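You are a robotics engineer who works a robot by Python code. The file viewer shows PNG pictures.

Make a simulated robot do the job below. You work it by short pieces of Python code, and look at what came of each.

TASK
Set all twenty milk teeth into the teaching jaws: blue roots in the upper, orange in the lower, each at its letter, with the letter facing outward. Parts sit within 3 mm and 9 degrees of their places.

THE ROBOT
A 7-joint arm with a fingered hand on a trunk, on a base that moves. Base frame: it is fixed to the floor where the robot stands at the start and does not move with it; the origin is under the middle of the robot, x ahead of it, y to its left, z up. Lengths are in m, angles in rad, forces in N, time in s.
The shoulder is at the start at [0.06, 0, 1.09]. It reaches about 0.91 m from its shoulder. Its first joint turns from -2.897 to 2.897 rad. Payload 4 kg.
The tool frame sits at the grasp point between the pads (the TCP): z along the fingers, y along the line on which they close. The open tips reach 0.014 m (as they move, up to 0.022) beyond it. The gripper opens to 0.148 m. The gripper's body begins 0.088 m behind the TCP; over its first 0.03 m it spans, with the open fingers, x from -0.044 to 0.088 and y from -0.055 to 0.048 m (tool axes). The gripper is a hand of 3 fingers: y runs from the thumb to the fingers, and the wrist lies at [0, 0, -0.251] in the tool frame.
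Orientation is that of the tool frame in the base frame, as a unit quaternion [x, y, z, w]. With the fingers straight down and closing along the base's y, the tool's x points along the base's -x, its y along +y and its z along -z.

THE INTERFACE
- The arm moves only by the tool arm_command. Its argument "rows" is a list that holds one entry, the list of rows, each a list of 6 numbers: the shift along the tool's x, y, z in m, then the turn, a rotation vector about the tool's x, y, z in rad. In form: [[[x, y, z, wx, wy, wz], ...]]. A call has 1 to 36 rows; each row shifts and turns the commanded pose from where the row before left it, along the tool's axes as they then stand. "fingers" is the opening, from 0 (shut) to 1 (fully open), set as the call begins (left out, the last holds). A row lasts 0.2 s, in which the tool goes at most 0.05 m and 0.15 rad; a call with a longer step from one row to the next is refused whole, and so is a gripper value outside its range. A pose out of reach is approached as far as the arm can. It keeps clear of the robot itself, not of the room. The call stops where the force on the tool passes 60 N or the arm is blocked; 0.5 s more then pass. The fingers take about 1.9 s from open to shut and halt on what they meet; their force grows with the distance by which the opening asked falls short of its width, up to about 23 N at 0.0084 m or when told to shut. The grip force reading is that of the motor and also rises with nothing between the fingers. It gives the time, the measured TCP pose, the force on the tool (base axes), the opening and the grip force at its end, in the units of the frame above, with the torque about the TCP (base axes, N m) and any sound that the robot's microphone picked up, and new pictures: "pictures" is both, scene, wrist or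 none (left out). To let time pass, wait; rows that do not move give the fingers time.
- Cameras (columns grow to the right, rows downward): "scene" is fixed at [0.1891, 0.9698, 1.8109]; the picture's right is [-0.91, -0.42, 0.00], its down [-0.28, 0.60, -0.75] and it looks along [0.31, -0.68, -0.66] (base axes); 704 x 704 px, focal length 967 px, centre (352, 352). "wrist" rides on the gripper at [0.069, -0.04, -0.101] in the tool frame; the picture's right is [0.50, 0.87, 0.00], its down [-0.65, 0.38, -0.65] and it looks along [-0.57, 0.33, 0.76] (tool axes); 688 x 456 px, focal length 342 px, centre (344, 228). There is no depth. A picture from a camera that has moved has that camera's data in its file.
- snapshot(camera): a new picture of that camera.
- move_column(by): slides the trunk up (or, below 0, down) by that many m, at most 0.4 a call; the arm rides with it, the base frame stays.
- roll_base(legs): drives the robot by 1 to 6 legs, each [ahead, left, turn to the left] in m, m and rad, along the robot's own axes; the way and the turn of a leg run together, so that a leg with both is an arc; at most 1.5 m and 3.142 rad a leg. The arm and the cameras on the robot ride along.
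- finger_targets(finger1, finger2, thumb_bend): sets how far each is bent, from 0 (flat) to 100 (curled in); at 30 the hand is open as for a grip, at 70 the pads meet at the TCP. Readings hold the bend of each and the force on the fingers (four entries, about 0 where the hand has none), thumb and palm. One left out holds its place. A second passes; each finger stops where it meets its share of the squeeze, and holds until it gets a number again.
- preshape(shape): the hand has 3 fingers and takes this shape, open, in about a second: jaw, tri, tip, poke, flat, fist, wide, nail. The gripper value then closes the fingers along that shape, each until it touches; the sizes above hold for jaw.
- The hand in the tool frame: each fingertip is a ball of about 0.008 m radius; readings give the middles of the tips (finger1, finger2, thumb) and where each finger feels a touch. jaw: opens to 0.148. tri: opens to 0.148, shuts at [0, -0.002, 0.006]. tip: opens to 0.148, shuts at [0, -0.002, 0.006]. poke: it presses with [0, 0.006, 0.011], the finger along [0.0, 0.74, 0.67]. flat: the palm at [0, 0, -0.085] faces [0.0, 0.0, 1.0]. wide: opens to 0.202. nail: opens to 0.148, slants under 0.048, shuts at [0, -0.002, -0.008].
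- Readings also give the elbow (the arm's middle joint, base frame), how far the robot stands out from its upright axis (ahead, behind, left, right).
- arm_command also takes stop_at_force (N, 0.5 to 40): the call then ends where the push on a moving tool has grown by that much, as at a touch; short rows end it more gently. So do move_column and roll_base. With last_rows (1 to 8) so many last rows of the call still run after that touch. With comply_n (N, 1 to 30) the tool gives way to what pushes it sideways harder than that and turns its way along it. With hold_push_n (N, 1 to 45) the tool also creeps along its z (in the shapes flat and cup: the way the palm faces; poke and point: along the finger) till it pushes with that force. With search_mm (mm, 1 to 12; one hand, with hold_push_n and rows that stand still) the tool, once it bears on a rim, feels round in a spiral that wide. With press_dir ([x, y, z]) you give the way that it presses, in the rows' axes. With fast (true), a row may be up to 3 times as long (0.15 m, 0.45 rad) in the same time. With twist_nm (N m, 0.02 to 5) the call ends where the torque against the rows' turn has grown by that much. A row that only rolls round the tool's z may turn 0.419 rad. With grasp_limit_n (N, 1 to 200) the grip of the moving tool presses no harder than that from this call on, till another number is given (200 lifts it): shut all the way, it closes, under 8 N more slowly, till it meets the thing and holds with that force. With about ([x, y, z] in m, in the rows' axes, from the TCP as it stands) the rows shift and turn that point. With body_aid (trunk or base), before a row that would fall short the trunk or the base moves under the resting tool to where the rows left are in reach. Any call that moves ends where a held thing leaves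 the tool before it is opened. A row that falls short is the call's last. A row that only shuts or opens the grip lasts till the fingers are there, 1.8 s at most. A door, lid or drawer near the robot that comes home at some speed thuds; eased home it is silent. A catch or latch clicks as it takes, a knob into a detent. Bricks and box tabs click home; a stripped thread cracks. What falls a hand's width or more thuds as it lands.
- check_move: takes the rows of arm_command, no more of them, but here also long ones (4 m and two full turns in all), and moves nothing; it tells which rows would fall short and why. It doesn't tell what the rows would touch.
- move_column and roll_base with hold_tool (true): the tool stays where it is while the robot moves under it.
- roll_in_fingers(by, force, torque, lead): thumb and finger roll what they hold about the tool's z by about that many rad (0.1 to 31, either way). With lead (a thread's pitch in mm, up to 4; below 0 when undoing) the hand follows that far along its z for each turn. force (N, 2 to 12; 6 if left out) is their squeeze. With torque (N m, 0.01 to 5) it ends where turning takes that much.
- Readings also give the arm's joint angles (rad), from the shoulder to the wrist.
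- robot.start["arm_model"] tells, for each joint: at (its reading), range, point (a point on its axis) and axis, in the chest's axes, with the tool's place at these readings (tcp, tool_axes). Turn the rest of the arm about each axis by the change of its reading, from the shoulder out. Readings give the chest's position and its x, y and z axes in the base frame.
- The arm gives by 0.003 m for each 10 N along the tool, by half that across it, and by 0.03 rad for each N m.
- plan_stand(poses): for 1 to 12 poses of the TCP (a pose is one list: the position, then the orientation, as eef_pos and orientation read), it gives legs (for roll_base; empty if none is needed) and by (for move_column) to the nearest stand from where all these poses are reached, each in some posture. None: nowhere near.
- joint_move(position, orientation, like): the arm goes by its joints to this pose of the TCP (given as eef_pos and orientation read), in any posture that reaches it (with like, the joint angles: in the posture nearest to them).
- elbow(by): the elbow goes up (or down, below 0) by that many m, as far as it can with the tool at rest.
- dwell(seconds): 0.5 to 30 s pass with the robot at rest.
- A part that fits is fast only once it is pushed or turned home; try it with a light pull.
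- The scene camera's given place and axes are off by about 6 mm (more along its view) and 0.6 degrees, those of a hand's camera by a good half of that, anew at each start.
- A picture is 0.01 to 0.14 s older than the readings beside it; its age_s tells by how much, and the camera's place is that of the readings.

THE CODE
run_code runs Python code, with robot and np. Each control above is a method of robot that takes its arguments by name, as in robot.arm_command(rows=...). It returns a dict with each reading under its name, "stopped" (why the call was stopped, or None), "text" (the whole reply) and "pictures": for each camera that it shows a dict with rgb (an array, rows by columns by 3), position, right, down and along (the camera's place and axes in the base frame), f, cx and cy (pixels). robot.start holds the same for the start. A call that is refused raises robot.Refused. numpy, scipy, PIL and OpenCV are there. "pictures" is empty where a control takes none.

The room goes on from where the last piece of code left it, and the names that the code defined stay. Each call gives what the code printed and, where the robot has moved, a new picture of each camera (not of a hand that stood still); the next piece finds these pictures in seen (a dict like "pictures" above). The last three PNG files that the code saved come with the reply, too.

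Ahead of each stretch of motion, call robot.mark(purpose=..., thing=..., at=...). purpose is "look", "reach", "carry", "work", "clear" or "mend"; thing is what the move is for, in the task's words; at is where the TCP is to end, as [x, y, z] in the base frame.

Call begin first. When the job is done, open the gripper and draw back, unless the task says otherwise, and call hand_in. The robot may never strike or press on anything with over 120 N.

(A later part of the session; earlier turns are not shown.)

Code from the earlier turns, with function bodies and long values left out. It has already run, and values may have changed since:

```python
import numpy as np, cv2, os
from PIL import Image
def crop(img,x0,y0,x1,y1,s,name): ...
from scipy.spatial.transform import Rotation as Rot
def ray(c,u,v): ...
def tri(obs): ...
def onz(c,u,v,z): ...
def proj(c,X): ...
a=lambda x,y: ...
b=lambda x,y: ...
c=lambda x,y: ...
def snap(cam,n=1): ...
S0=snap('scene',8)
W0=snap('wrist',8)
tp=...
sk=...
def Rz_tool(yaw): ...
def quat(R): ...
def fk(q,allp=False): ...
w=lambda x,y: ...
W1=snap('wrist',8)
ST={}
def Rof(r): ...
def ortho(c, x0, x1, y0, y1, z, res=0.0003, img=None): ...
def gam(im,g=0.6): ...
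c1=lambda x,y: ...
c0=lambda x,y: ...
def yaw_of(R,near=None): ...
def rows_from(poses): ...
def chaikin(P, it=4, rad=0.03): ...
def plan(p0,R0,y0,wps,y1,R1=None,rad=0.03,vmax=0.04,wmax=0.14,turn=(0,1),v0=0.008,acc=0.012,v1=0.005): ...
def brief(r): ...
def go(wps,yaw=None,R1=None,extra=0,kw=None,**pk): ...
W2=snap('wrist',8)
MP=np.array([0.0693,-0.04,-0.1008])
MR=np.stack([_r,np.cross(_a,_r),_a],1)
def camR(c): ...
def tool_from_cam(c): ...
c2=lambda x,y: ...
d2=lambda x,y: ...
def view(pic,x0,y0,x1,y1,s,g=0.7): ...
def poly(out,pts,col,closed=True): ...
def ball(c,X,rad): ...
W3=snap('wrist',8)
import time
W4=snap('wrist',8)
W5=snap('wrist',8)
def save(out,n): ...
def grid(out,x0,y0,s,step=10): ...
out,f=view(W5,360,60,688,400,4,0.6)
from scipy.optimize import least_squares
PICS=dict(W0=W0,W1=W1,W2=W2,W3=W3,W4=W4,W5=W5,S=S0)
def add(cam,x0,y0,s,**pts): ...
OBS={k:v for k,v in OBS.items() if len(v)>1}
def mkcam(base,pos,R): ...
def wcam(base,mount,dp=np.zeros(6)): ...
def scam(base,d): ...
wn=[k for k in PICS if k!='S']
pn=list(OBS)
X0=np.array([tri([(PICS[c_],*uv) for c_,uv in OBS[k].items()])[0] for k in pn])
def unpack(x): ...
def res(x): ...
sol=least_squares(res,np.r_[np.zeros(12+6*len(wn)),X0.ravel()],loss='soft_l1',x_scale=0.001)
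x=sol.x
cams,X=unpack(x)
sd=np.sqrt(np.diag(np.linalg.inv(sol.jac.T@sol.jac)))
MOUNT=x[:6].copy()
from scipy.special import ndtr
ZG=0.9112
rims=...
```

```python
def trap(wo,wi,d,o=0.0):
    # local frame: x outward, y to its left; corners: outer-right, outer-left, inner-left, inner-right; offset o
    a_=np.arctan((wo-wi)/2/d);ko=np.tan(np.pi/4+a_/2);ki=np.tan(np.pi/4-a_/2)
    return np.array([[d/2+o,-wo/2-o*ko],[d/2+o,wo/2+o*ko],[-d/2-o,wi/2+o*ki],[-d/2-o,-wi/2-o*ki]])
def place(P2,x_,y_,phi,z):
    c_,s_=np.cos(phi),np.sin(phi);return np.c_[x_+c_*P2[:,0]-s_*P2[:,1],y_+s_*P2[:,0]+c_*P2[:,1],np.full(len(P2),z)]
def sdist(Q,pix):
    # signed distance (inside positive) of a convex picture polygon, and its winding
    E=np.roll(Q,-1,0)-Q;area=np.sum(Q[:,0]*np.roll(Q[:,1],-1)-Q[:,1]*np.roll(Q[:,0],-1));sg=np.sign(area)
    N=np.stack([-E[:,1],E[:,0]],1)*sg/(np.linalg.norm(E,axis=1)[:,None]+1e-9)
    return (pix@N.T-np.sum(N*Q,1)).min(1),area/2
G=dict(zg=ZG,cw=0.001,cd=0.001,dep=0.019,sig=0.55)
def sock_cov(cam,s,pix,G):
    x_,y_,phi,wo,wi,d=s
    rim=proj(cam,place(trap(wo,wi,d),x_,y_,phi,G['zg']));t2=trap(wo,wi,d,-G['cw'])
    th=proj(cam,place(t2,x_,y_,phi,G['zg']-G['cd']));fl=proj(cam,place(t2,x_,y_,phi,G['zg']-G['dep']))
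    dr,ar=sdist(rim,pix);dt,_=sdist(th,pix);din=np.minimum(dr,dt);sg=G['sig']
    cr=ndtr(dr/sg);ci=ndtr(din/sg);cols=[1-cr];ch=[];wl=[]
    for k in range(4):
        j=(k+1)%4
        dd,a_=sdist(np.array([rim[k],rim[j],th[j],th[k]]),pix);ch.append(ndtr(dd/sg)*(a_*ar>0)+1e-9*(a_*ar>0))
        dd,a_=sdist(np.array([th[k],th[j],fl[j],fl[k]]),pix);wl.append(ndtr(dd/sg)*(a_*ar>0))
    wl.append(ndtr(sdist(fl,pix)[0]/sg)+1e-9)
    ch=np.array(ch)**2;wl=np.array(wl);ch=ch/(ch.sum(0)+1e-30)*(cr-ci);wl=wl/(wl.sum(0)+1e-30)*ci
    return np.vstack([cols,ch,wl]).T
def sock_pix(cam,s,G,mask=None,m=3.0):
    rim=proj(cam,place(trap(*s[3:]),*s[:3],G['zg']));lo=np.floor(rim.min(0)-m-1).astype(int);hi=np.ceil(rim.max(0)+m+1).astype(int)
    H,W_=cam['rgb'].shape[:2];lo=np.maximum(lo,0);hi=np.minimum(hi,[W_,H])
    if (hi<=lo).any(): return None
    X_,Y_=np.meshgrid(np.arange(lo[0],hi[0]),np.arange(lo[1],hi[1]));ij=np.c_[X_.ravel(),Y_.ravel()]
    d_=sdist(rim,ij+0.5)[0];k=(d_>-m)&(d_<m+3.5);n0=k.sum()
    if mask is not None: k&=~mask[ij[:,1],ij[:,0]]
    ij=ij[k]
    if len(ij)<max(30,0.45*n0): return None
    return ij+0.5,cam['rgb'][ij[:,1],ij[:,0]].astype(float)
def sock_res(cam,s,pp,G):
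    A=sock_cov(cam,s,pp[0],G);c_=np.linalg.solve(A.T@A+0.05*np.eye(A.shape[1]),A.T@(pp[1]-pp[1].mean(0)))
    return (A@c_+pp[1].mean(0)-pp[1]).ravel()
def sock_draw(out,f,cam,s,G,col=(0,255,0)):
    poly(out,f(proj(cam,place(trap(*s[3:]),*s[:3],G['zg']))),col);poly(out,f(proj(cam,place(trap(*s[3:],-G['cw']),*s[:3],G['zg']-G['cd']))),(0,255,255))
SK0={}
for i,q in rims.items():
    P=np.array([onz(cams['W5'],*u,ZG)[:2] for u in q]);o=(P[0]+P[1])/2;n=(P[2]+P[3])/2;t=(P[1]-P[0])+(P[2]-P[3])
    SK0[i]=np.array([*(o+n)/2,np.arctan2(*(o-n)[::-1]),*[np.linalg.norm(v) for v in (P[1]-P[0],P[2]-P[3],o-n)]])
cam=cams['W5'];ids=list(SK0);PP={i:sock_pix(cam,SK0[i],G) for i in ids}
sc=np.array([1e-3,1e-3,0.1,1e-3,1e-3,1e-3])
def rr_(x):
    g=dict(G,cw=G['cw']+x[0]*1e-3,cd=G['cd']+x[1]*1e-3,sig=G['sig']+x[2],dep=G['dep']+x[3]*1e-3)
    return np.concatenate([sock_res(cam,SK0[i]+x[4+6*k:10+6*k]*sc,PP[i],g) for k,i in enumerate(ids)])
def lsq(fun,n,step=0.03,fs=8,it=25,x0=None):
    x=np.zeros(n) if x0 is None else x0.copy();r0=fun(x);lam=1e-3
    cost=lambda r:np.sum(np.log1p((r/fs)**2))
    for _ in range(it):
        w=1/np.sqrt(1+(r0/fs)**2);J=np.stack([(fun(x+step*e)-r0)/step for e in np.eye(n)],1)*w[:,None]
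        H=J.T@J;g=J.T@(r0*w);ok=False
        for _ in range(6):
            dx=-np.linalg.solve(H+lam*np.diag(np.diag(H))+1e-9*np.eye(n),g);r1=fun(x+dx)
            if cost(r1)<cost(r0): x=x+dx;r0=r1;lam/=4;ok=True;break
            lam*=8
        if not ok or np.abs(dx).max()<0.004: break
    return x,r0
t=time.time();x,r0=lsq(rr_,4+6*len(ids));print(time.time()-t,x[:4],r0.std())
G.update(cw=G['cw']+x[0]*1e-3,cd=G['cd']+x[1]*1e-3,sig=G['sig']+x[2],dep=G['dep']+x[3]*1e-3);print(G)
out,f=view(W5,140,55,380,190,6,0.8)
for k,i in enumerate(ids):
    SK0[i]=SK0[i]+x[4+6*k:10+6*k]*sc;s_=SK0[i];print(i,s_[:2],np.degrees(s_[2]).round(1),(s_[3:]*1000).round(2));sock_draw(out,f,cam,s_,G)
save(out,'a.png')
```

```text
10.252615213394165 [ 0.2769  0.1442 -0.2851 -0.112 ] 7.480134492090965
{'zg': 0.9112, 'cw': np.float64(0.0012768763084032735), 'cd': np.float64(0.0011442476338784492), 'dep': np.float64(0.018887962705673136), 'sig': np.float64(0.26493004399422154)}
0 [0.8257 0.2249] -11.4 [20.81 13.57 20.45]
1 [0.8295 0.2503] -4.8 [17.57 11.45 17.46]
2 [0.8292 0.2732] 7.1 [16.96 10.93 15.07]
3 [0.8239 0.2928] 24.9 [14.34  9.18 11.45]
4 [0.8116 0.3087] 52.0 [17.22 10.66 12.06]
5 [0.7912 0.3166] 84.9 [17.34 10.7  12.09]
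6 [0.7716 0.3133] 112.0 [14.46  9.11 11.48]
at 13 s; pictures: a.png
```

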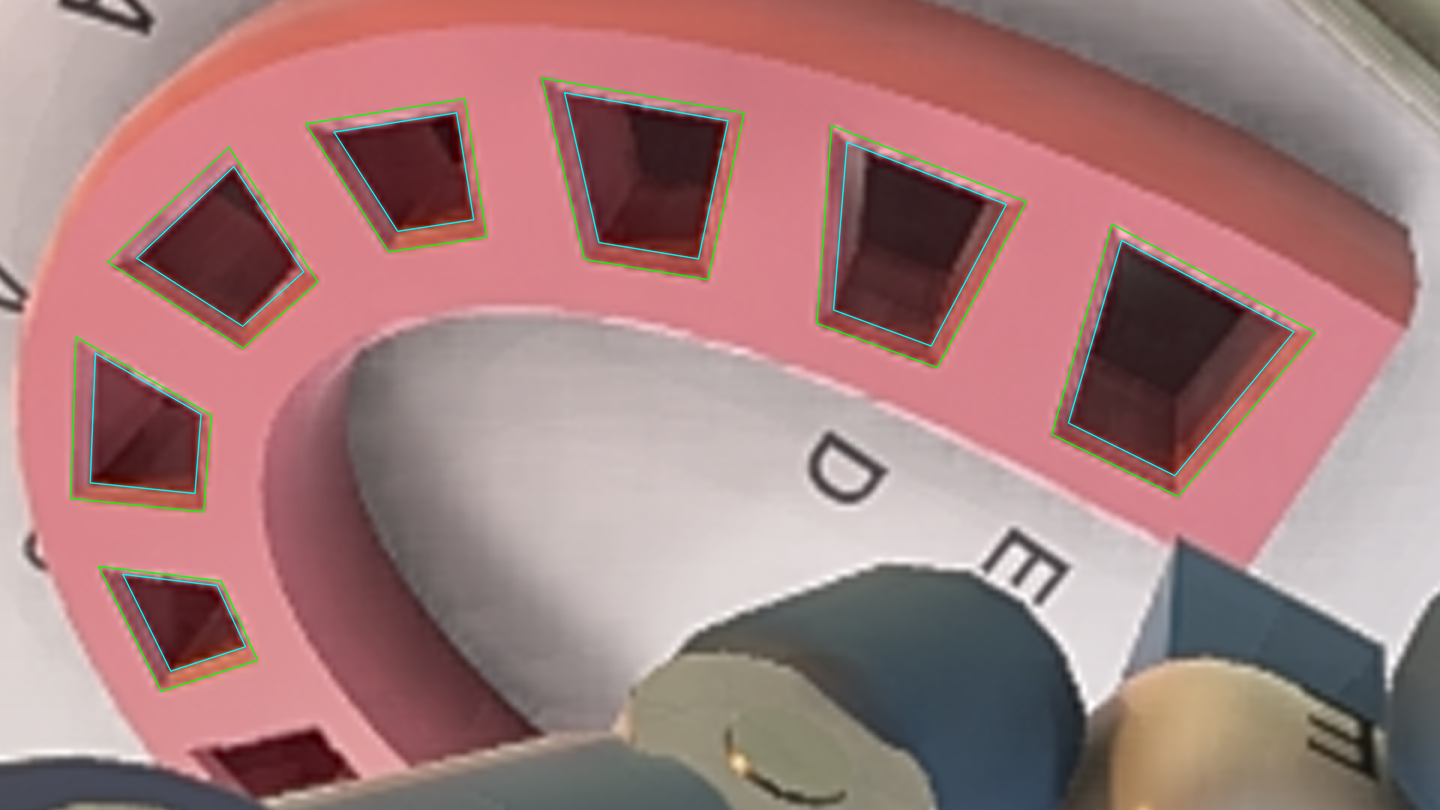

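```python
from scipy.ndimage import map_coordinates, gaussian_filter
def fimg(pic):
    if 'fi' not in pic: pic['fi']=gaussian_filter(255*(pic['rgb']/255.)**0.7,(0.4,0.4,0))
    return pic['fi']
def edge_off(pic,pts,nrm,r):
    I=fimg(pic);o=np.arange(-r-1,r+1.01,0.25);tn=np.c_[-nrm[:,1],nrm[:,0]];pr=0
    for k in (-1,0,1):
        Q=pts[:,None,:]+nrm[:,None,:]*o[None,:,None]+k*tn[:,None,:]-0.5
        pr=pr+np.stack([map_coordinates(I[...,ch],[Q[...,1],Q[...,0]],order=1,mode='nearest') for ch in range(3)],-1)/3
    g=np.linalg.norm(pr[:,6:]-pr[:,:-6],axis=2);oo=o[3:-3]
    sc_=g*np.exp(-0.5*(oo/(0.9*r))**2);pk=np.zeros_like(g,bool);pk[:,1:-1]=(g[:,1:-1]>=g[:,:-2])&(g[:,1:-1]>=g[:,2:])
    sc_=np.sqrt(g)*np.exp(-0.5*(oo/(0.9*r))**2)*pk;j=np.clip(sc_.argmax(1),1,len(oo)-2);i=np.arange(len(j))
    a_,b_,c_=g[i,j-1],g[i,j],g[i,j+1];dl=np.clip(0.5*(a_-c_)/(a_-2*b_+c_-1e-9),-1,1)
    return oo[j]+0.25*dl,b_*(sc_.max(1)>0)
def seg_pts(cam,A_,B_,t0=0,t1=1,sp=1.5,trim=1.5):
    L=np.linalg.norm(proj(cam,A_)-proj(cam,B_))+1e-6;a_=t0+trim/L*(t0==0);b_=t1-trim/L*(t1==1)
    if b_<=a_: return np.zeros((0,3)),np.zeros((0,3))
    t=np.linspace(a_,b_,max(2,int(L*(b_-a_)/sp)))[:,None];return A_+(B_-A_)*t,np.tile((B_-A_)/np.linalg.norm(B_-A_),(len(t),1))
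def edge_fit(pic,pf,n,prior,rs=(4,2.5,1.5),x0=None,gmin=6,sig=0.35):
    # pf(x) -> picture points and unit tangents
    x=np.zeros(n) if x0 is None else x0.copy()
    for r_ in rs:
        uv,tg=pf(x);nr=np.c_[tg[:,1],-tg[:,0]];off,st=edge_off(pic,uv,nr,r_);ok=st>gmin;tgt=uv+nr*off[:,None];w=np.minimum(1,st/(3*gmin))*ok
        def f(x):
            e=np.sum((pf(x)[0]-tgt)*nr,1)/sig;s_=max(1,r_*0.7);e=np.sign(e)*s_*np.sqrt(np.log1p((e/s_)**2))
            return np.r_[e*w*0.6,prior(x)]
        x=least_squares(f,x,diff_step=None,x_scale=1.0,max_nfev=40).x
    e=np.sum((pf(x)[0]-tgt)*nr,1);return x,tgt[ok],e[ok]
def pt_tan(cam,P,T):
    uv=proj(cam,P);t=proj(cam,P+1e-4*T)-uv;return uv,t/np.linalg.norm(t,axis=1)[:,None]
def fingers_mask(cam,tips,pad=0.0):
    # rough picture mask of the three fingers
    H,W_=cam['rgb'].shape[:2];m=np.zeros((H,W_),np.uint8)
    for t,ang in zip(tips,(30,150,270)):
        u=np.array([np.cos(np.radians(ang)),np.sin(np.radians(ang)),0]);R_=np.dot(t,u)
        ch=[(u*(R_+0.004)+[0,0,0.007],0.0105),(u*(R_+0.015)+[0,0,-0.002],0.0115),(u*(0.034+0.62*R_)+[0,0,-0.031],0.0135),(u*0.036+[0,0,-0.075],0.013)]
        B_=[ball(cam,cam['tp']+cam['tR']@p_,r_+pad) for p_,r_ in ch]
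        for a_,b_ in zip(B_[:-1],B_[1:]): cv2.fillConvexPoly(m,cv2.convexHull(np.clip(np.vstack([a_,b_]),-3000,3000).astype(np.int32)),1)
    return m>0
out=W4['rgb'].copy();m=fingers_mask(cams['W4'],ST['W4'][1]['fingertips']);out[m]=out[m]//2+[100,0,0]
o2=W2['rgb'].copy();m=fingers_mask(cams['W2'],ST['W2'][1]['fingertips']);o2[m]=o2[m]//2+[100,0,0]
save(np.hstack([out,o2]).astype(np.uint8),'a.png')
# tray list: name -> rough place
names=['UB','UE','UD','LA','LE','LC','LB','UC','UD','UA','LB','LE','UA','LD','UE','UC','LA','LC','LD','UB']
TP=np.array([onz(cams['S'],*a(*q)[1:],0.932)[:2] for q in tp])
for i,(n_,q) in enumerate(zip(names,TP)): print(i,n_,q)
```

```text
0 UB [ 0.8374 -0.1328]
1 UE [ 0.7751 -0.1413]
2 UD [ 0.7066 -0.1441]
3 LA [ 0.6371 -0.1439]
4 LE [ 0.571  -0.1519]
5 LC [ 0.8394 -0.0675]
6 LB [ 0.7712 -0.0713]
7 UC [ 0.7035 -0.0735]
8 UD [ 0.6362 -0.0782]
9 UA [ 0.568 -0.082]
10 LB [0.8349 0.0041]
11 LE [ 0.7692 -0.0017]
12 UA [ 0.701  -0.0059]
13 LD [ 0.6326 -0.0065]
14 UE [ 0.5655 -0.0117]
15 UC [0.8328 0.0738]
16 LA [0.7637 0.0723]
17 LC [0.697  0.0686]
18 LD [0.6305 0.0627]
19 UB [0.5604 0.0629]
at 13 s; pictures: a.png
```

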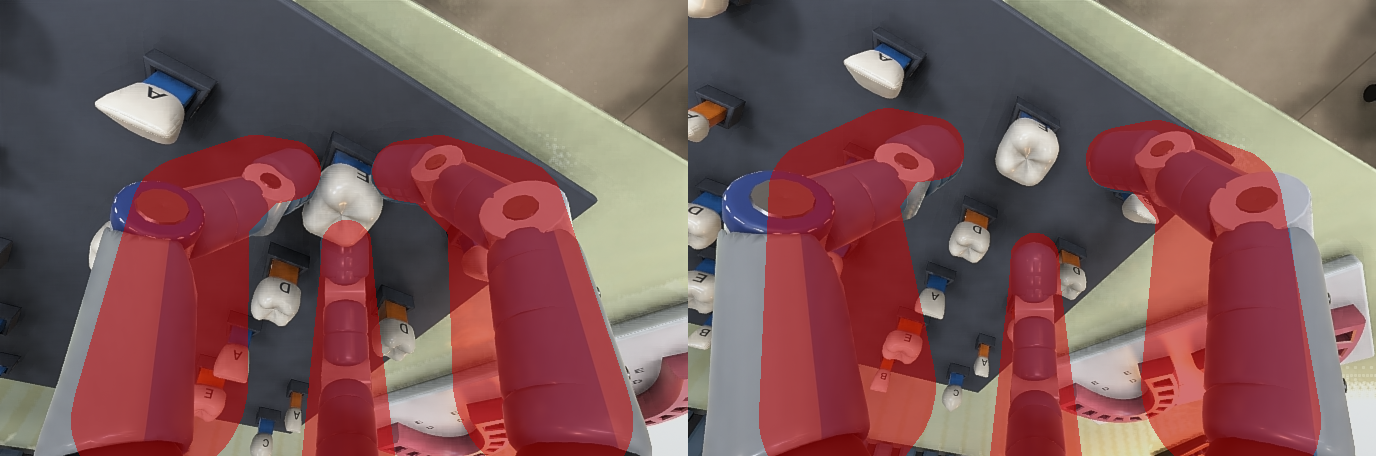

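```python
def disc(cam,uv,ang,side):
    u=np.array([np.cos(np.radians(ang)),np.sin(np.radians(ang)),0]);l=np.array([-u[1],u[0],0])
    p,d=ray(cam,*uv);p=cam['tR'].T@(p-cam['tp']);d=cam['tR'].T@d;X_=p+d*(side-p@l)/(d@l);return round(X_@u,4),round(X_[2],4)
for k,ang,sd_,uvs in [('W4',30,-1,[(436,161),(521,208),(590,450)]),('W4',270,1,[(270,180),(160,205),(110,450)]),('W3',30,-1,[(465,151),(556,202),(590,450)]),('W3',270,1,[(241,169),(124,200)]),('W2',270,1,[(218,161),(95,198)])]:
    print(k,ang,[disc(cams[k],uv,ang,sd_*0.0095) for uv in uvs])
from scipy.ndimage import label,center_of_mass,binary_dilation
def whitemask(pic,th=125):
    I=pic['rgb'].astype(float);return (I.min(2)>th)&(I[...,0]>=I[...,2])&(I[...,0]>=I[...,1]-2)
for k in ('W1','W0'):
    L,n=label(whitemask(PICS[k],110));cs=np.array(center_of_mass(L>0,L,range(1,n+1)))[:,::-1]+0.5;ar=np.bincount(L.ravel())[1:]
    cs=cs[(ar>40)&(ar<2500)];P=np.array([onz(cams[k],*u,0.930)[:2] for u in cs])
    if k=='W1': TP1=TP.copy()
    for i in range(20):
        j=np.linalg.norm(P-TP[i],axis=1).argmin()
        if k=='W1' and i!=4 or k=='W0' and i==4: TP1[i]=P[j];print(k,i,names[i],P[j],((P[j]-TP[i])*1000).round(1))
```

```text
W4 30 [(np.float64(0.0357), np.float64(-0.0109)), (np.float64(0.0484), np.float64(-0.0419)), (np.float64(0.04), np.float64(-0.0863))]
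W4 270 [(np.float64(0.0313), np.float64(-0.0176)), (np.float64(0.0517), np.float64(-0.0428)), (np.float64(0.0408), np.float64(-0.0864))]
W3 30 [(np.float64(0.044), np.float64(-0.0126)), (np.float64(0.0546), np.float64(-0.0439)), (np.float64(0.04), np.float64(-0.0863))]
W3 270 [(np.float64(0.0397), np.float64(-0.0185)), (np.float64(0.0577), np.float64(-0.0451))]
W2 270 [(np.float64(0.0458), np.float64(-0.0195)), (np.float64(0.0619), np.float64(-0.0473))]
W1 0 UB [ 0.843  -0.1338] [ 5.6 -1. ]
W1 1 UE [ 0.7759 -0.1369] [0.9 4.4]
W1 2 UD [ 0.7075 -0.1397] [0.9 4.4]
W1 3 LA [ 0.6388 -0.1426] [1.7 1.2]
W1 5 LC [ 0.8409 -0.0637] [1.4 3.8]
W1 6 LB [ 0.7715 -0.0664] [0.3 5. ]
W1 7 UC [ 0.7043 -0.0693] [0.8 4.2]
W1 8 UD [ 0.6363 -0.0726] [0.1 5.6]
W1 9 UA [ 0.5681 -0.0748] [0.1 7.2]
W1 10 LB [0.8366 0.0068] [1.7 2.7]
W1 11 LE [0.7695 0.0033] [0.3 5. ]
W1 12 UA [0.701  0.0013] [0.  7.2]
W1 13 LD [ 0.633  -0.0028] [0.4 3.7]
W1 14 UE [ 0.565  -0.0056] [-0.5  6. ]
W1 15 UC [0.8366 0.0068] [  3.8 -67.1]
W1 16 LA [0.7643 0.0742] [0.6 1.9]
W1 17 LC [0.6975 0.0706] [0.6 2. ]
W1 18 LD [0.6299 0.0669] [-0.6  4.3]
W1 19 UB [0.5617 0.0647] [1.2 1.8]
W0 4 LE [ 0.5717 -0.1454] [0.7 6.5]
at 13 s; pictures: none, as the robot has not moved
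```

```python
def fingers_mask(cam,tips,pad=0.0,which=(0,1,2)):
    H,W_=cam['rgb'].shape[:2];m=np.zeros((H,W_),np.uint8)
    for k,(t,ang) in enumerate(zip(tips,(30,150,270))):
        if k not in which: continue
        u=np.array([np.cos(np.radians(ang)),np.sin(np.radians(ang)),0]);R_=np.dot(t,u);e=R_-0.0195
        ch=[(u*(R_+0.0035)+[0,0,0.007],0.0105),(u*(0.034+0.85*e)+[0,0,-0.010-0.12*e],0.0125),(u*(0.050+0.6*e)+[0,0,-0.042-0.2*e],0.0135),(u*0.040+[0,0,-0.083],0.012)]
        B_=[ball(cam,cam['tp']+cam['tR']@p_,r_+pad) for p_,r_ in ch]
        for a_,b_ in zip(B_[:-1],B_[1:]): cv2.fillConvexPoly(m,cv2.convexHull(np.clip(np.vstack([a_,b_]),-3000,3000).astype(np.int32)),1)
    return m>0
TP1[15]=[0.8345,0.0775];TP1[0]=[0.8425,-0.134]
OFF=0.00155
RD={t:np.array(v)/1000 for t,v in dict(UE=(17.1,11.0,17.3),UD=(13.8,8.9,14.3),UC=(13.2,8.4,12),UB=(10.5,6.7,8.35),UA=(13.3,8.3,9.0),LE=(20.5,13.2,15),LD=(15,9.7,12.5),LC=(10.5,6.8,9),LB=(9.3,6,8),LA=(8.7,5.6,7.2)).items()}
HG=dict(z=0.9022,h=0.008,o=0.0035,phi=np.radians(182.0))
def holder_segs(c2,dims,hg):
    T2=trap(*dims,hg['o']);B_=place(T2,*c2,hg['phi'],hg['z']);T_=place(T2,*c2,hg['phi'],hg['z']+hg['h'])
    return np.vstack([B_,T_])
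def holder_samples(cam,c2,dims,hg,bad,sp=2.5):
    V=holder_segs(c2,dims,hg);vis=[]
    for k in range(4):
        j=(k+1)%4;e=V[j]-V[k];n_=np.array([e[1],-e[0],0]);v=cam['position']-V[k];vis.append(n_@v/np.linalg.norm(n_)/np.linalg.norm(v)>0.12)
    E=[]
    for k in range(4):
        j=(k+1)%4
        if vis[k]: E+=[(k,j),(k+4,j+4)]
        if vis[k] or vis[k-1]: E.append((k,k+4))
    S_=[]
    for a_,b_ in E:
        L=np.linalg.norm(proj(cam,V[a_])-proj(cam,V[b_]))
        if L<4.5: continue
        for t in np.linspace(1.8/L,1-1.8/L,max(1,int(L/sp))):
            u=proj(cam,V[a_]*(1-t)+V[b_]*t).astype(int)
            if 3<u[0]<bad.shape[1]-3 and 3<u[1]<bad.shape[0]-3 and not bad[u[1],u[0]]: S_.append((a_,b_,t))
    return S_
def badmask(cam,tips,k=3):
    I=cam['rgb'].astype(float);sat=(I.max(2)-I.min(2))/(I.max(2)+8)
    m=binary_dilation((I.max(2)>125)|(sat>0.42),iterations=k)
    return m if tips is None else m|fingers_mask(cam,tips,0.0005)
TY=list(RD);wn=['W0','W1','W2','W3','W4','W5']
def tray_ba(wn,cams0,TPi,rs):
    global MOUNT
    nC=6*len(wn)
    def un(x):
        mo=MOUNT+x[:6]*1e-3;cs={k:wcam(PICS[k],mo,x[6+6*i:12+6*i]*1e-3) for i,k in enumerate(wn)};y=x[6+nC:]
        hg=dict(z=HG['z']+y[0]*1e-3,h=HG['h']+y[1]*1e-3,o=HG['o']+y[2]*1e-3,phi=HG['phi']+y[3]*1e-2)
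        C=TPi+y[4:44].reshape(20,2)*1e-3;D={t:RD[t]+np.array([y[44+2*i],0.645*y[44+2*i],y[45+2*i]])*1e-3 for i,t in enumerate(TY)}
        return mo,cs,hg,C,D
    x=np.zeros(6+nC+64)
    for i,k in enumerate(wn):
        x[6+6*i:9+6*i]=(cams0[k]['tp']-tool_from_cam(PICS[k])[0])*1e3;x[9+6*i:12+6*i]=Rot.from_matrix(cams0[k]['tR']@tool_from_cam(PICS[k])[1].T).as_rotvec()*1e3
    for r_ in rs:
        mo,cs,hg,C,D=un(x);M={}
        for k in wn:
            bad=badmask(cs[k],ST[k][1]['fingertips'],2 if k in('W0','W1') else 3);V=np.array([holder_segs(C[i],D[names[i]],hg) for i in range(20)]);S_=[]
            for i in range(20):
                if (np.r_[C[i],0.9]-cs[k]['position'])@cs[k]['along']>0.05: S_+=[(i,*q) for q in holder_samples(cs[k],C[i],D[names[i]],hg,bad)]
            S_=np.array(S_);ii,aa,bb=S_[:,:3].astype(int).T;t=S_[:,3:]
            uv,tg=pt_tan(cs[k],V[ii,aa]*(1-t)+V[ii,bb]*t,V[ii,bb]-V[ii,aa]);nr=np.c_[tg[:,1],-tg[:,0]];off,st=edge_off(PICS[k],uv,nr,r_)
            M[k]=(ii,aa,bb,t,uv+nr*off[:,None],nr,np.minimum(1,st/25)*(st>6))
        def f(x):
            mo,cs,hg,C,D=un(x);V=np.array([holder_segs(C[i],D[names[i]],hg) for i in range(20)]);o=[]
            for k in wn:
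                ii,aa,bb,t,tg,nr,w=M[k];e=np.sum((proj(cs[k],V[ii,aa]*(1-t)+V[ii,bb]*t)-tg)*nr,1)/0.5;o.append(w*np.sign(e)*np.sqrt(np.log1p(e*e)))
            o+=[mo[:3]/0.002,mo[3:]/0.005];d=x[6:6+nC].reshape(-1,6);o+=[(d[:,:3]/0.5).ravel(),(d[:,3:]/1.3).ravel()];y=x[6+nC:]
            o+=[y[:4]/2,y[4:44]/2,y[44:54]/0.2,y[54:]/1.5]
            return np.concatenate(o)
        x=least_squares(f,x,max_nfev=12).x
    return un(x),M,x
t=time.time();(mo,cs,hg,C,D),M,x=tray_ba(wn,cams,TP1,(2.5,2,1.5));print(time.time()-t)
print(mo*1e3,hg,np.degrees(hg['phi']));print(x[6:42].reshape(-1,6).round(2));print(np.c_[C,(C-TP1)*1e3]);print({k:(v*1e3).round(1) for k,v in D.items()})
def draw_holders(out,f,cam,C,D,hg):
    for i in range(20):
        if (np.r_[C[i],0.9]-cam['position'])@cam['along']<0.05: continue
        V=f(proj(cam,holder_segs(C[i],D[names[i]],hg)));poly(out,V[:4],(0,255,0));poly(out,V[4:],(255,255,0))
for k,box,s_,nm in (('W1',(190,10,530,300),4,'a.png'),('W3',(130,40,520,430),3,'b.png')):
    out,f=view(PICS[k],*box,s_,0.6);draw_holders(out,f,cs[k],C,D,hg);save(out,nm)
```

```text
18.104158878326416
[-2.1905 -0.4567  0.0371 -4.7168 -3.6292  0.9319] {'z': np.float64(0.9022503155339264), 'h': np.float64(0.008891632525124604), 'o': np.float64(0.0033502746678421144), 'phi': np.float64(3.1863951305870892)} 182.566992843677
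[[ 0.51 -0.13  0.01 -0.49 -0.86 -0.42]
 [-0.46 -0.61 -0.06 -1.13  0.29  0.07]
 [ 0.16  0.6   0.24  1.11 -0.04  0.21]
 [ 0.16 -0.07 -0.16  0.52  0.64  0.15]
 [-0.32  0.52  0.24  0.72 -0.35 -1.07]
 [ 0.03  0.34 -0.27  0.32 -0.35  1.06]]
[[ 0.8417 -0.1338 -0.8199  0.2308]
 [ 0.7758 -0.1372 -0.1032 -0.3072]
 [ 0.7073 -0.1399 -0.266  -0.1924]
 [ 0.6388 -0.1425  0.0028  0.1764]
 [ 0.5708 -0.1452 -0.8492  0.2422]
 [ 0.8397 -0.0646 -1.185  -0.901 ]
 [ 0.7718 -0.0671  0.382  -0.7166]
 [ 0.704  -0.0708 -0.3237 -1.4899]
 [ 0.6358 -0.0726 -0.5715 -0.0261]
 [ 0.5681 -0.0754 -0.0316 -0.6231]
 [ 0.8368  0.0058  0.2249 -1.0267]
 [ 0.7687  0.0026 -0.744  -0.7336]
 [ 0.7007 -0.0004 -0.2658 -1.7418]
 [ 0.633  -0.0032 -0.0308 -0.3746]
 [ 0.5653 -0.0059  0.2477 -0.2926]
 [ 0.8335  0.0788 -0.9547  1.2588]
 [ 0.7659  0.0722  1.5795 -2.0838]
 [ 0.6983  0.0697  0.7423 -0.9195]
 [ 0.6303  0.0668  0.3969 -0.1214]
 [ 0.563   0.0639  1.2653 -0.845 ]]
{'UE': array([17.2, 11.1, 17.3]), 'UD': array([13.6,  8.8, 14.1]), 'UC': array([13.3,  8.5, 12.1]), 'UB': array([10.5,  6.7,  8.4]), 'UA': array([13.4,  8.4,  9. ]), 'LE': array([20.2, 13. , 15.5]), 'LD': array([14.8,  9.6, 11.9]), 'LC': array([10.8,  7. ,  9.4]), 'LB': array([10.2,  6.6,  7.6]), 'LA': array([8.5, 5.5, 7.9])}
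at 13 s; pictures: a.png, b.png
```

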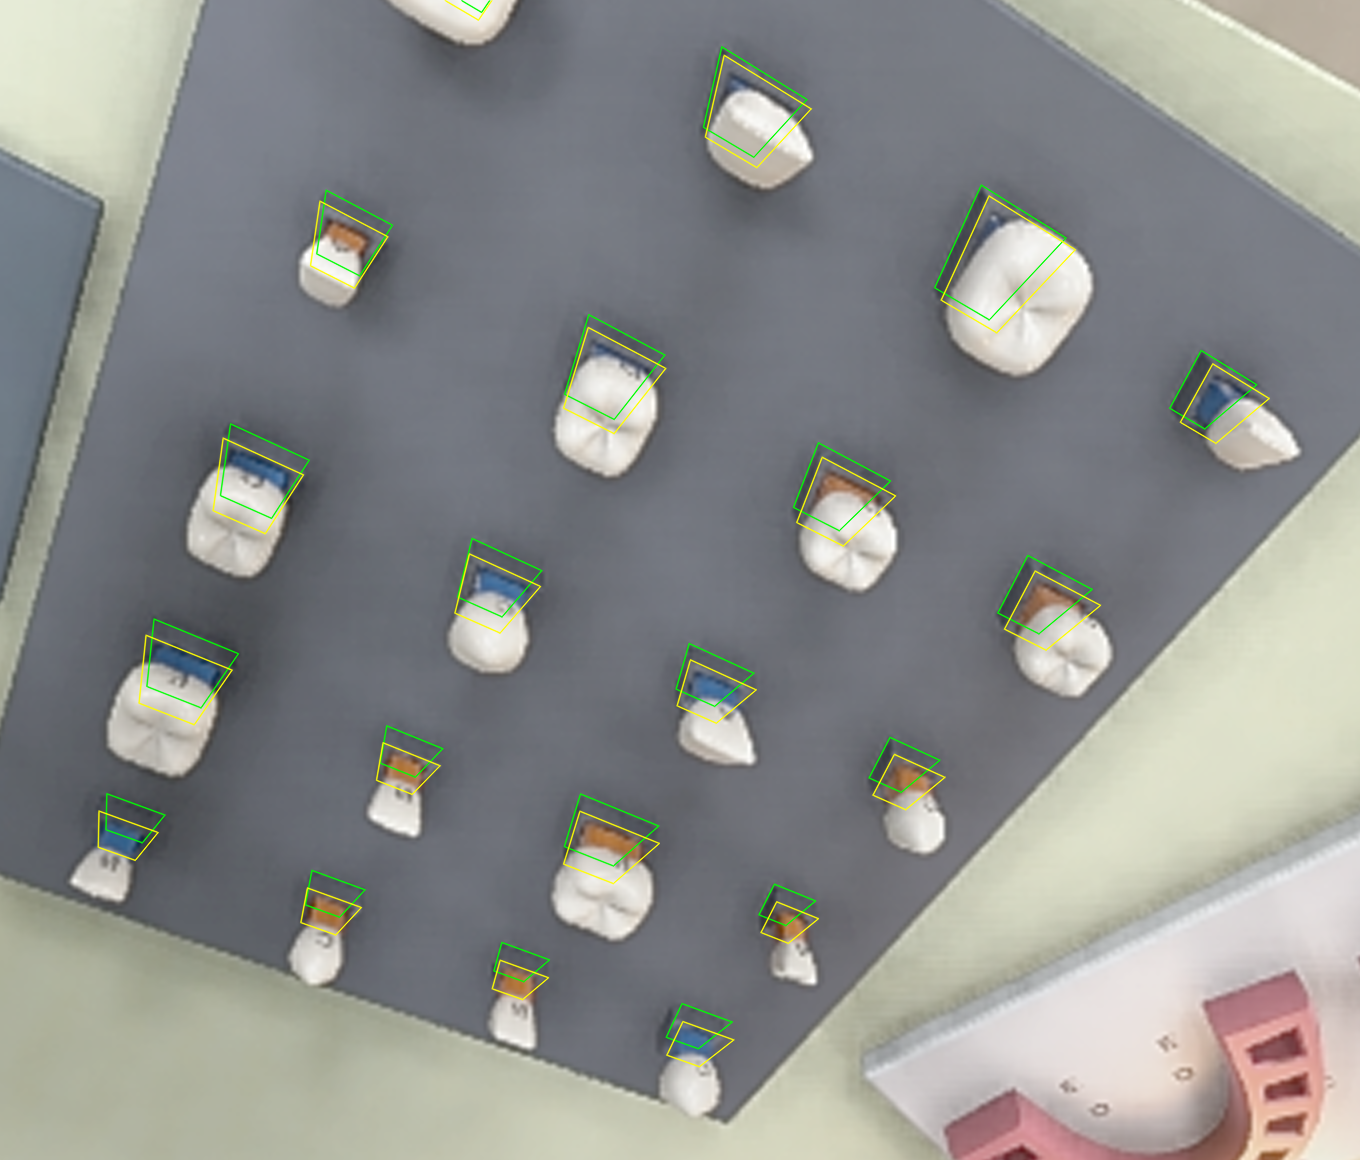

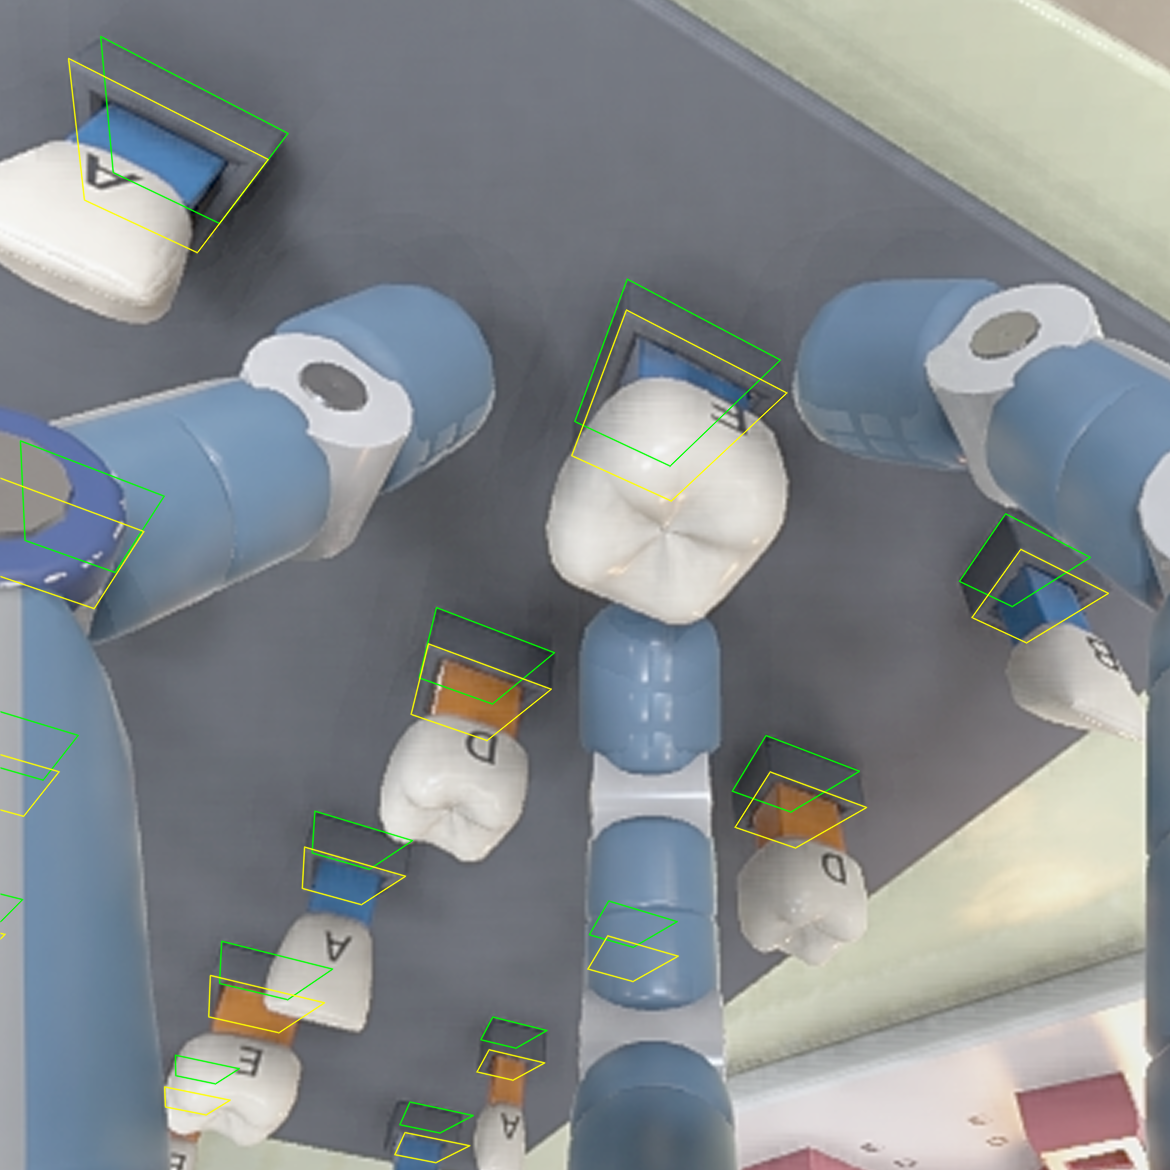

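```python
GI=np.array([[4-i%5,i//5] for i in range(20)],float)
def gridC(g): 
    c_,s_=np.cos(g[2]),np.sin(g[2]);u=(GI[:,0]-2)*g[3];v=(GI[:,1]-1.5)*g[4];return np.c_[g[0]+c_*u-s_*v,g[1]+s_*u+c_*v]
GR=least_squares(lambda g:(gridC(g)-C).ravel(),[0.7,-0.03,0.04,0.068,0.07],loss='soft_l1',f_scale=0.0003).x;print(GR,np.degrees(GR[2]))
HG=hg;RD=D;MOUNT=mo;cams.update(cs)
def tray_ba(wn,cams0,rs):
    nC=6*len(wn)
    def un(x):
        mo=MOUNT+x[:6]*1e-3;cs={k:wcam(PICS[k],mo,x[6+6*i:12+6*i]*1e-3) for i,k in enumerate(wn)};y=x[6+nC:]
        g=GR+y[3:8]*[1e-3,1e-3,1e-2,1e-4,1e-4]
        hg=dict(z=HG['z']+y[0]*1e-3,h=HG['h']+y[1]*1e-3,o=HG['o']+y[2]*1e-3,phi=np.pi+g[2],g=g)
        D={t:RD[t]+np.array([y[8+2*i],0.645*y[8+2*i],y[9+2*i]])*1e-3 for i,t in enumerate(TY)}
        return mo,cs,hg,gridC(g),D
    x=np.zeros(6+nC+28)
    for i,k in enumerate(wn):
        x[6+6*i:9+6*i]=(cams0[k]['tp']-tool_from_cam(PICS[k])[0])*1e3;x[9+6*i:12+6*i]=Rot.from_matrix(cams0[k]['tR']@tool_from_cam(PICS[k])[1].T).as_rotvec()*1e3
    for r_ in rs:
        mo,cs,hg,C,D=un(x);M={}
        for k in wn:
            bad=badmask(cs[k],ST[k][1]['fingertips'],2 if k in('W0','W1') else 3);V=np.array([holder_segs(C[i],D[names[i]],hg) for i in range(20)]);S_=[]
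            for i in range(20):
                if (np.r_[C[i],0.9]-cs[k]['position'])@cs[k]['along']>0.05: S_+=[(i,*q) for q in holder_samples(cs[k],C[i],D[names[i]],hg,bad)]
            S_=np.array(S_);ii,aa,bb=S_[:,:3].astype(int).T;t=S_[:,3:]
            uv,tg=pt_tan(cs[k],V[ii,aa]*(1-t)+V[ii,bb]*t,V[ii,bb]-V[ii,aa]);nr=np.c_[tg[:,1],-tg[:,0]];off,st=edge_off(PICS[k],uv,nr,r_)
            M[k]=(ii,aa,bb,t,uv+nr*off[:,None],nr,np.minimum(1,st/25)*(st>6))
        def f(x):
            mo,cs,hg,C,D=un(x);V=np.array([holder_segs(C[i],D[names[i]],hg) for i in range(20)]);o=[]
            for k in wn:
                ii,aa,bb,t,tg,nr,w=M[k];e=np.sum((proj(cs[k],V[ii,aa]*(1-t)+V[ii,bb]*t)-tg)*nr,1)/0.5;o.append(w*np.sign(e)*np.sqrt(np.log1p(e*e)))
            o+=[mo[:3]/0.002,mo[3:]/0.005];d=x[6:6+nC].reshape(-1,6);o+=[(d[:,:3]/0.5).ravel(),(d[:,3:]/1.3).ravel()];y=x[6+nC:]
            o+=[y[:8]/3,y[8:18]/0.2,y[18:]/1.5]
            return np.concatenate(o)
        x=least_squares(f,x,max_nfev=12).x
    return un(x),M,x
(mo,cs,hg,C,D),M,x=tray_ba(wn,cams,(2,1.5,1.5))
print(mo*1e3,hg,np.degrees(hg['phi']));print(x[6:42].reshape(-1,6).round(2));print({k:(v*1e3).round(1) for k,v in D.items()})
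HG=hg;RD=D;MOUNT=mo;cams.update(cs);GR=hg['g'];TC=C
out,f=view(W3,290,120,410,260,9,0.6);cam=cams['W3']
V=f(proj(cam,holder_segs(TC[14],RD['UE'],HG)));poly(out,V[:4],(0,255,0));poly(out,V[4:],(255,255,0))
for z in (0,0.009,0.018): poly(out,f(proj(cam,place(trap(*RD['UE']),*TC[14],HG['phi'],HG['z']+z))),(255,0,0))
for z in np.arange(0.026,0.04,0.002): cv2.circle(out,tuple(f(proj(cam,np.r_[TC[14],HG['z']+z])).astype(int)),2,(255,0,0),-1)
save(out,'a.png')
out,f=view(W3,95,40,235,160,8,0.6)
V=f(proj(cam,holder_segs(TC[9],RD['UA'],HG)));poly(out,V[:4],(0,255,0));poly(out,V[4:],(255,255,0))
for z in (0,0.009,0.018): poly(out,f(proj(cam,place(trap(*RD['UA']),*TC[9],HG['phi'],HG['z']+z))),(255,0,0))
save(out,'b.png')
```

```text
[ 0.7024 -0.0351  0.0415  0.0679  0.0698] 2.3772454952046727
[-1.3897 -0.2947 -0.1602 -4.13   -3.2164  2.8827] {'z': np.float64(0.9018987335790676), 'h': np.float64(0.008949313634851557), 'o': np.float64(0.003470249694672388), 'phi': np.float64(3.1805596206453237), 'g': array([ 0.7021, -0.0356,  0.039 ,  0.068 ,  0.07  ])} 182.23264275270722
[[ 0.4  -0.01  0.02 -0.15 -0.82 -0.1 ]
 [-0.33 -0.71 -0.12 -0.89  0.21 -0.12]
 [ 0.18  0.53  0.35  1.03  0.04  0.5 ]
 [ 0.16 -0.21 -0.2   0.09  0.48  0.42]
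 [-0.37  0.4   0.28  0.36 -0.2  -0.44]
 [-0.02  0.02 -0.31  0.11 -0.22 -0.43]]
{'UE': array([17.2, 11.1, 17.3]), 'UD': array([13.5,  8.7, 14.2]), 'UC': array([13.5,  8.6, 11.9]), 'UB': array([10.6,  6.8,  8.4]), 'UA': array([13.2,  8.3,  9. ]), 'LE': array([19.8, 12.7, 15.1]), 'LD': array([14.6,  9.4, 11.9]), 'LC': array([10.5,  6.8,  9.3]), 'LB': array([10.1,  6.5,  7.5]), 'LA': array([8.2, 5.3, 7.5])}
at 13 s; pictures: a.png, b.png
```

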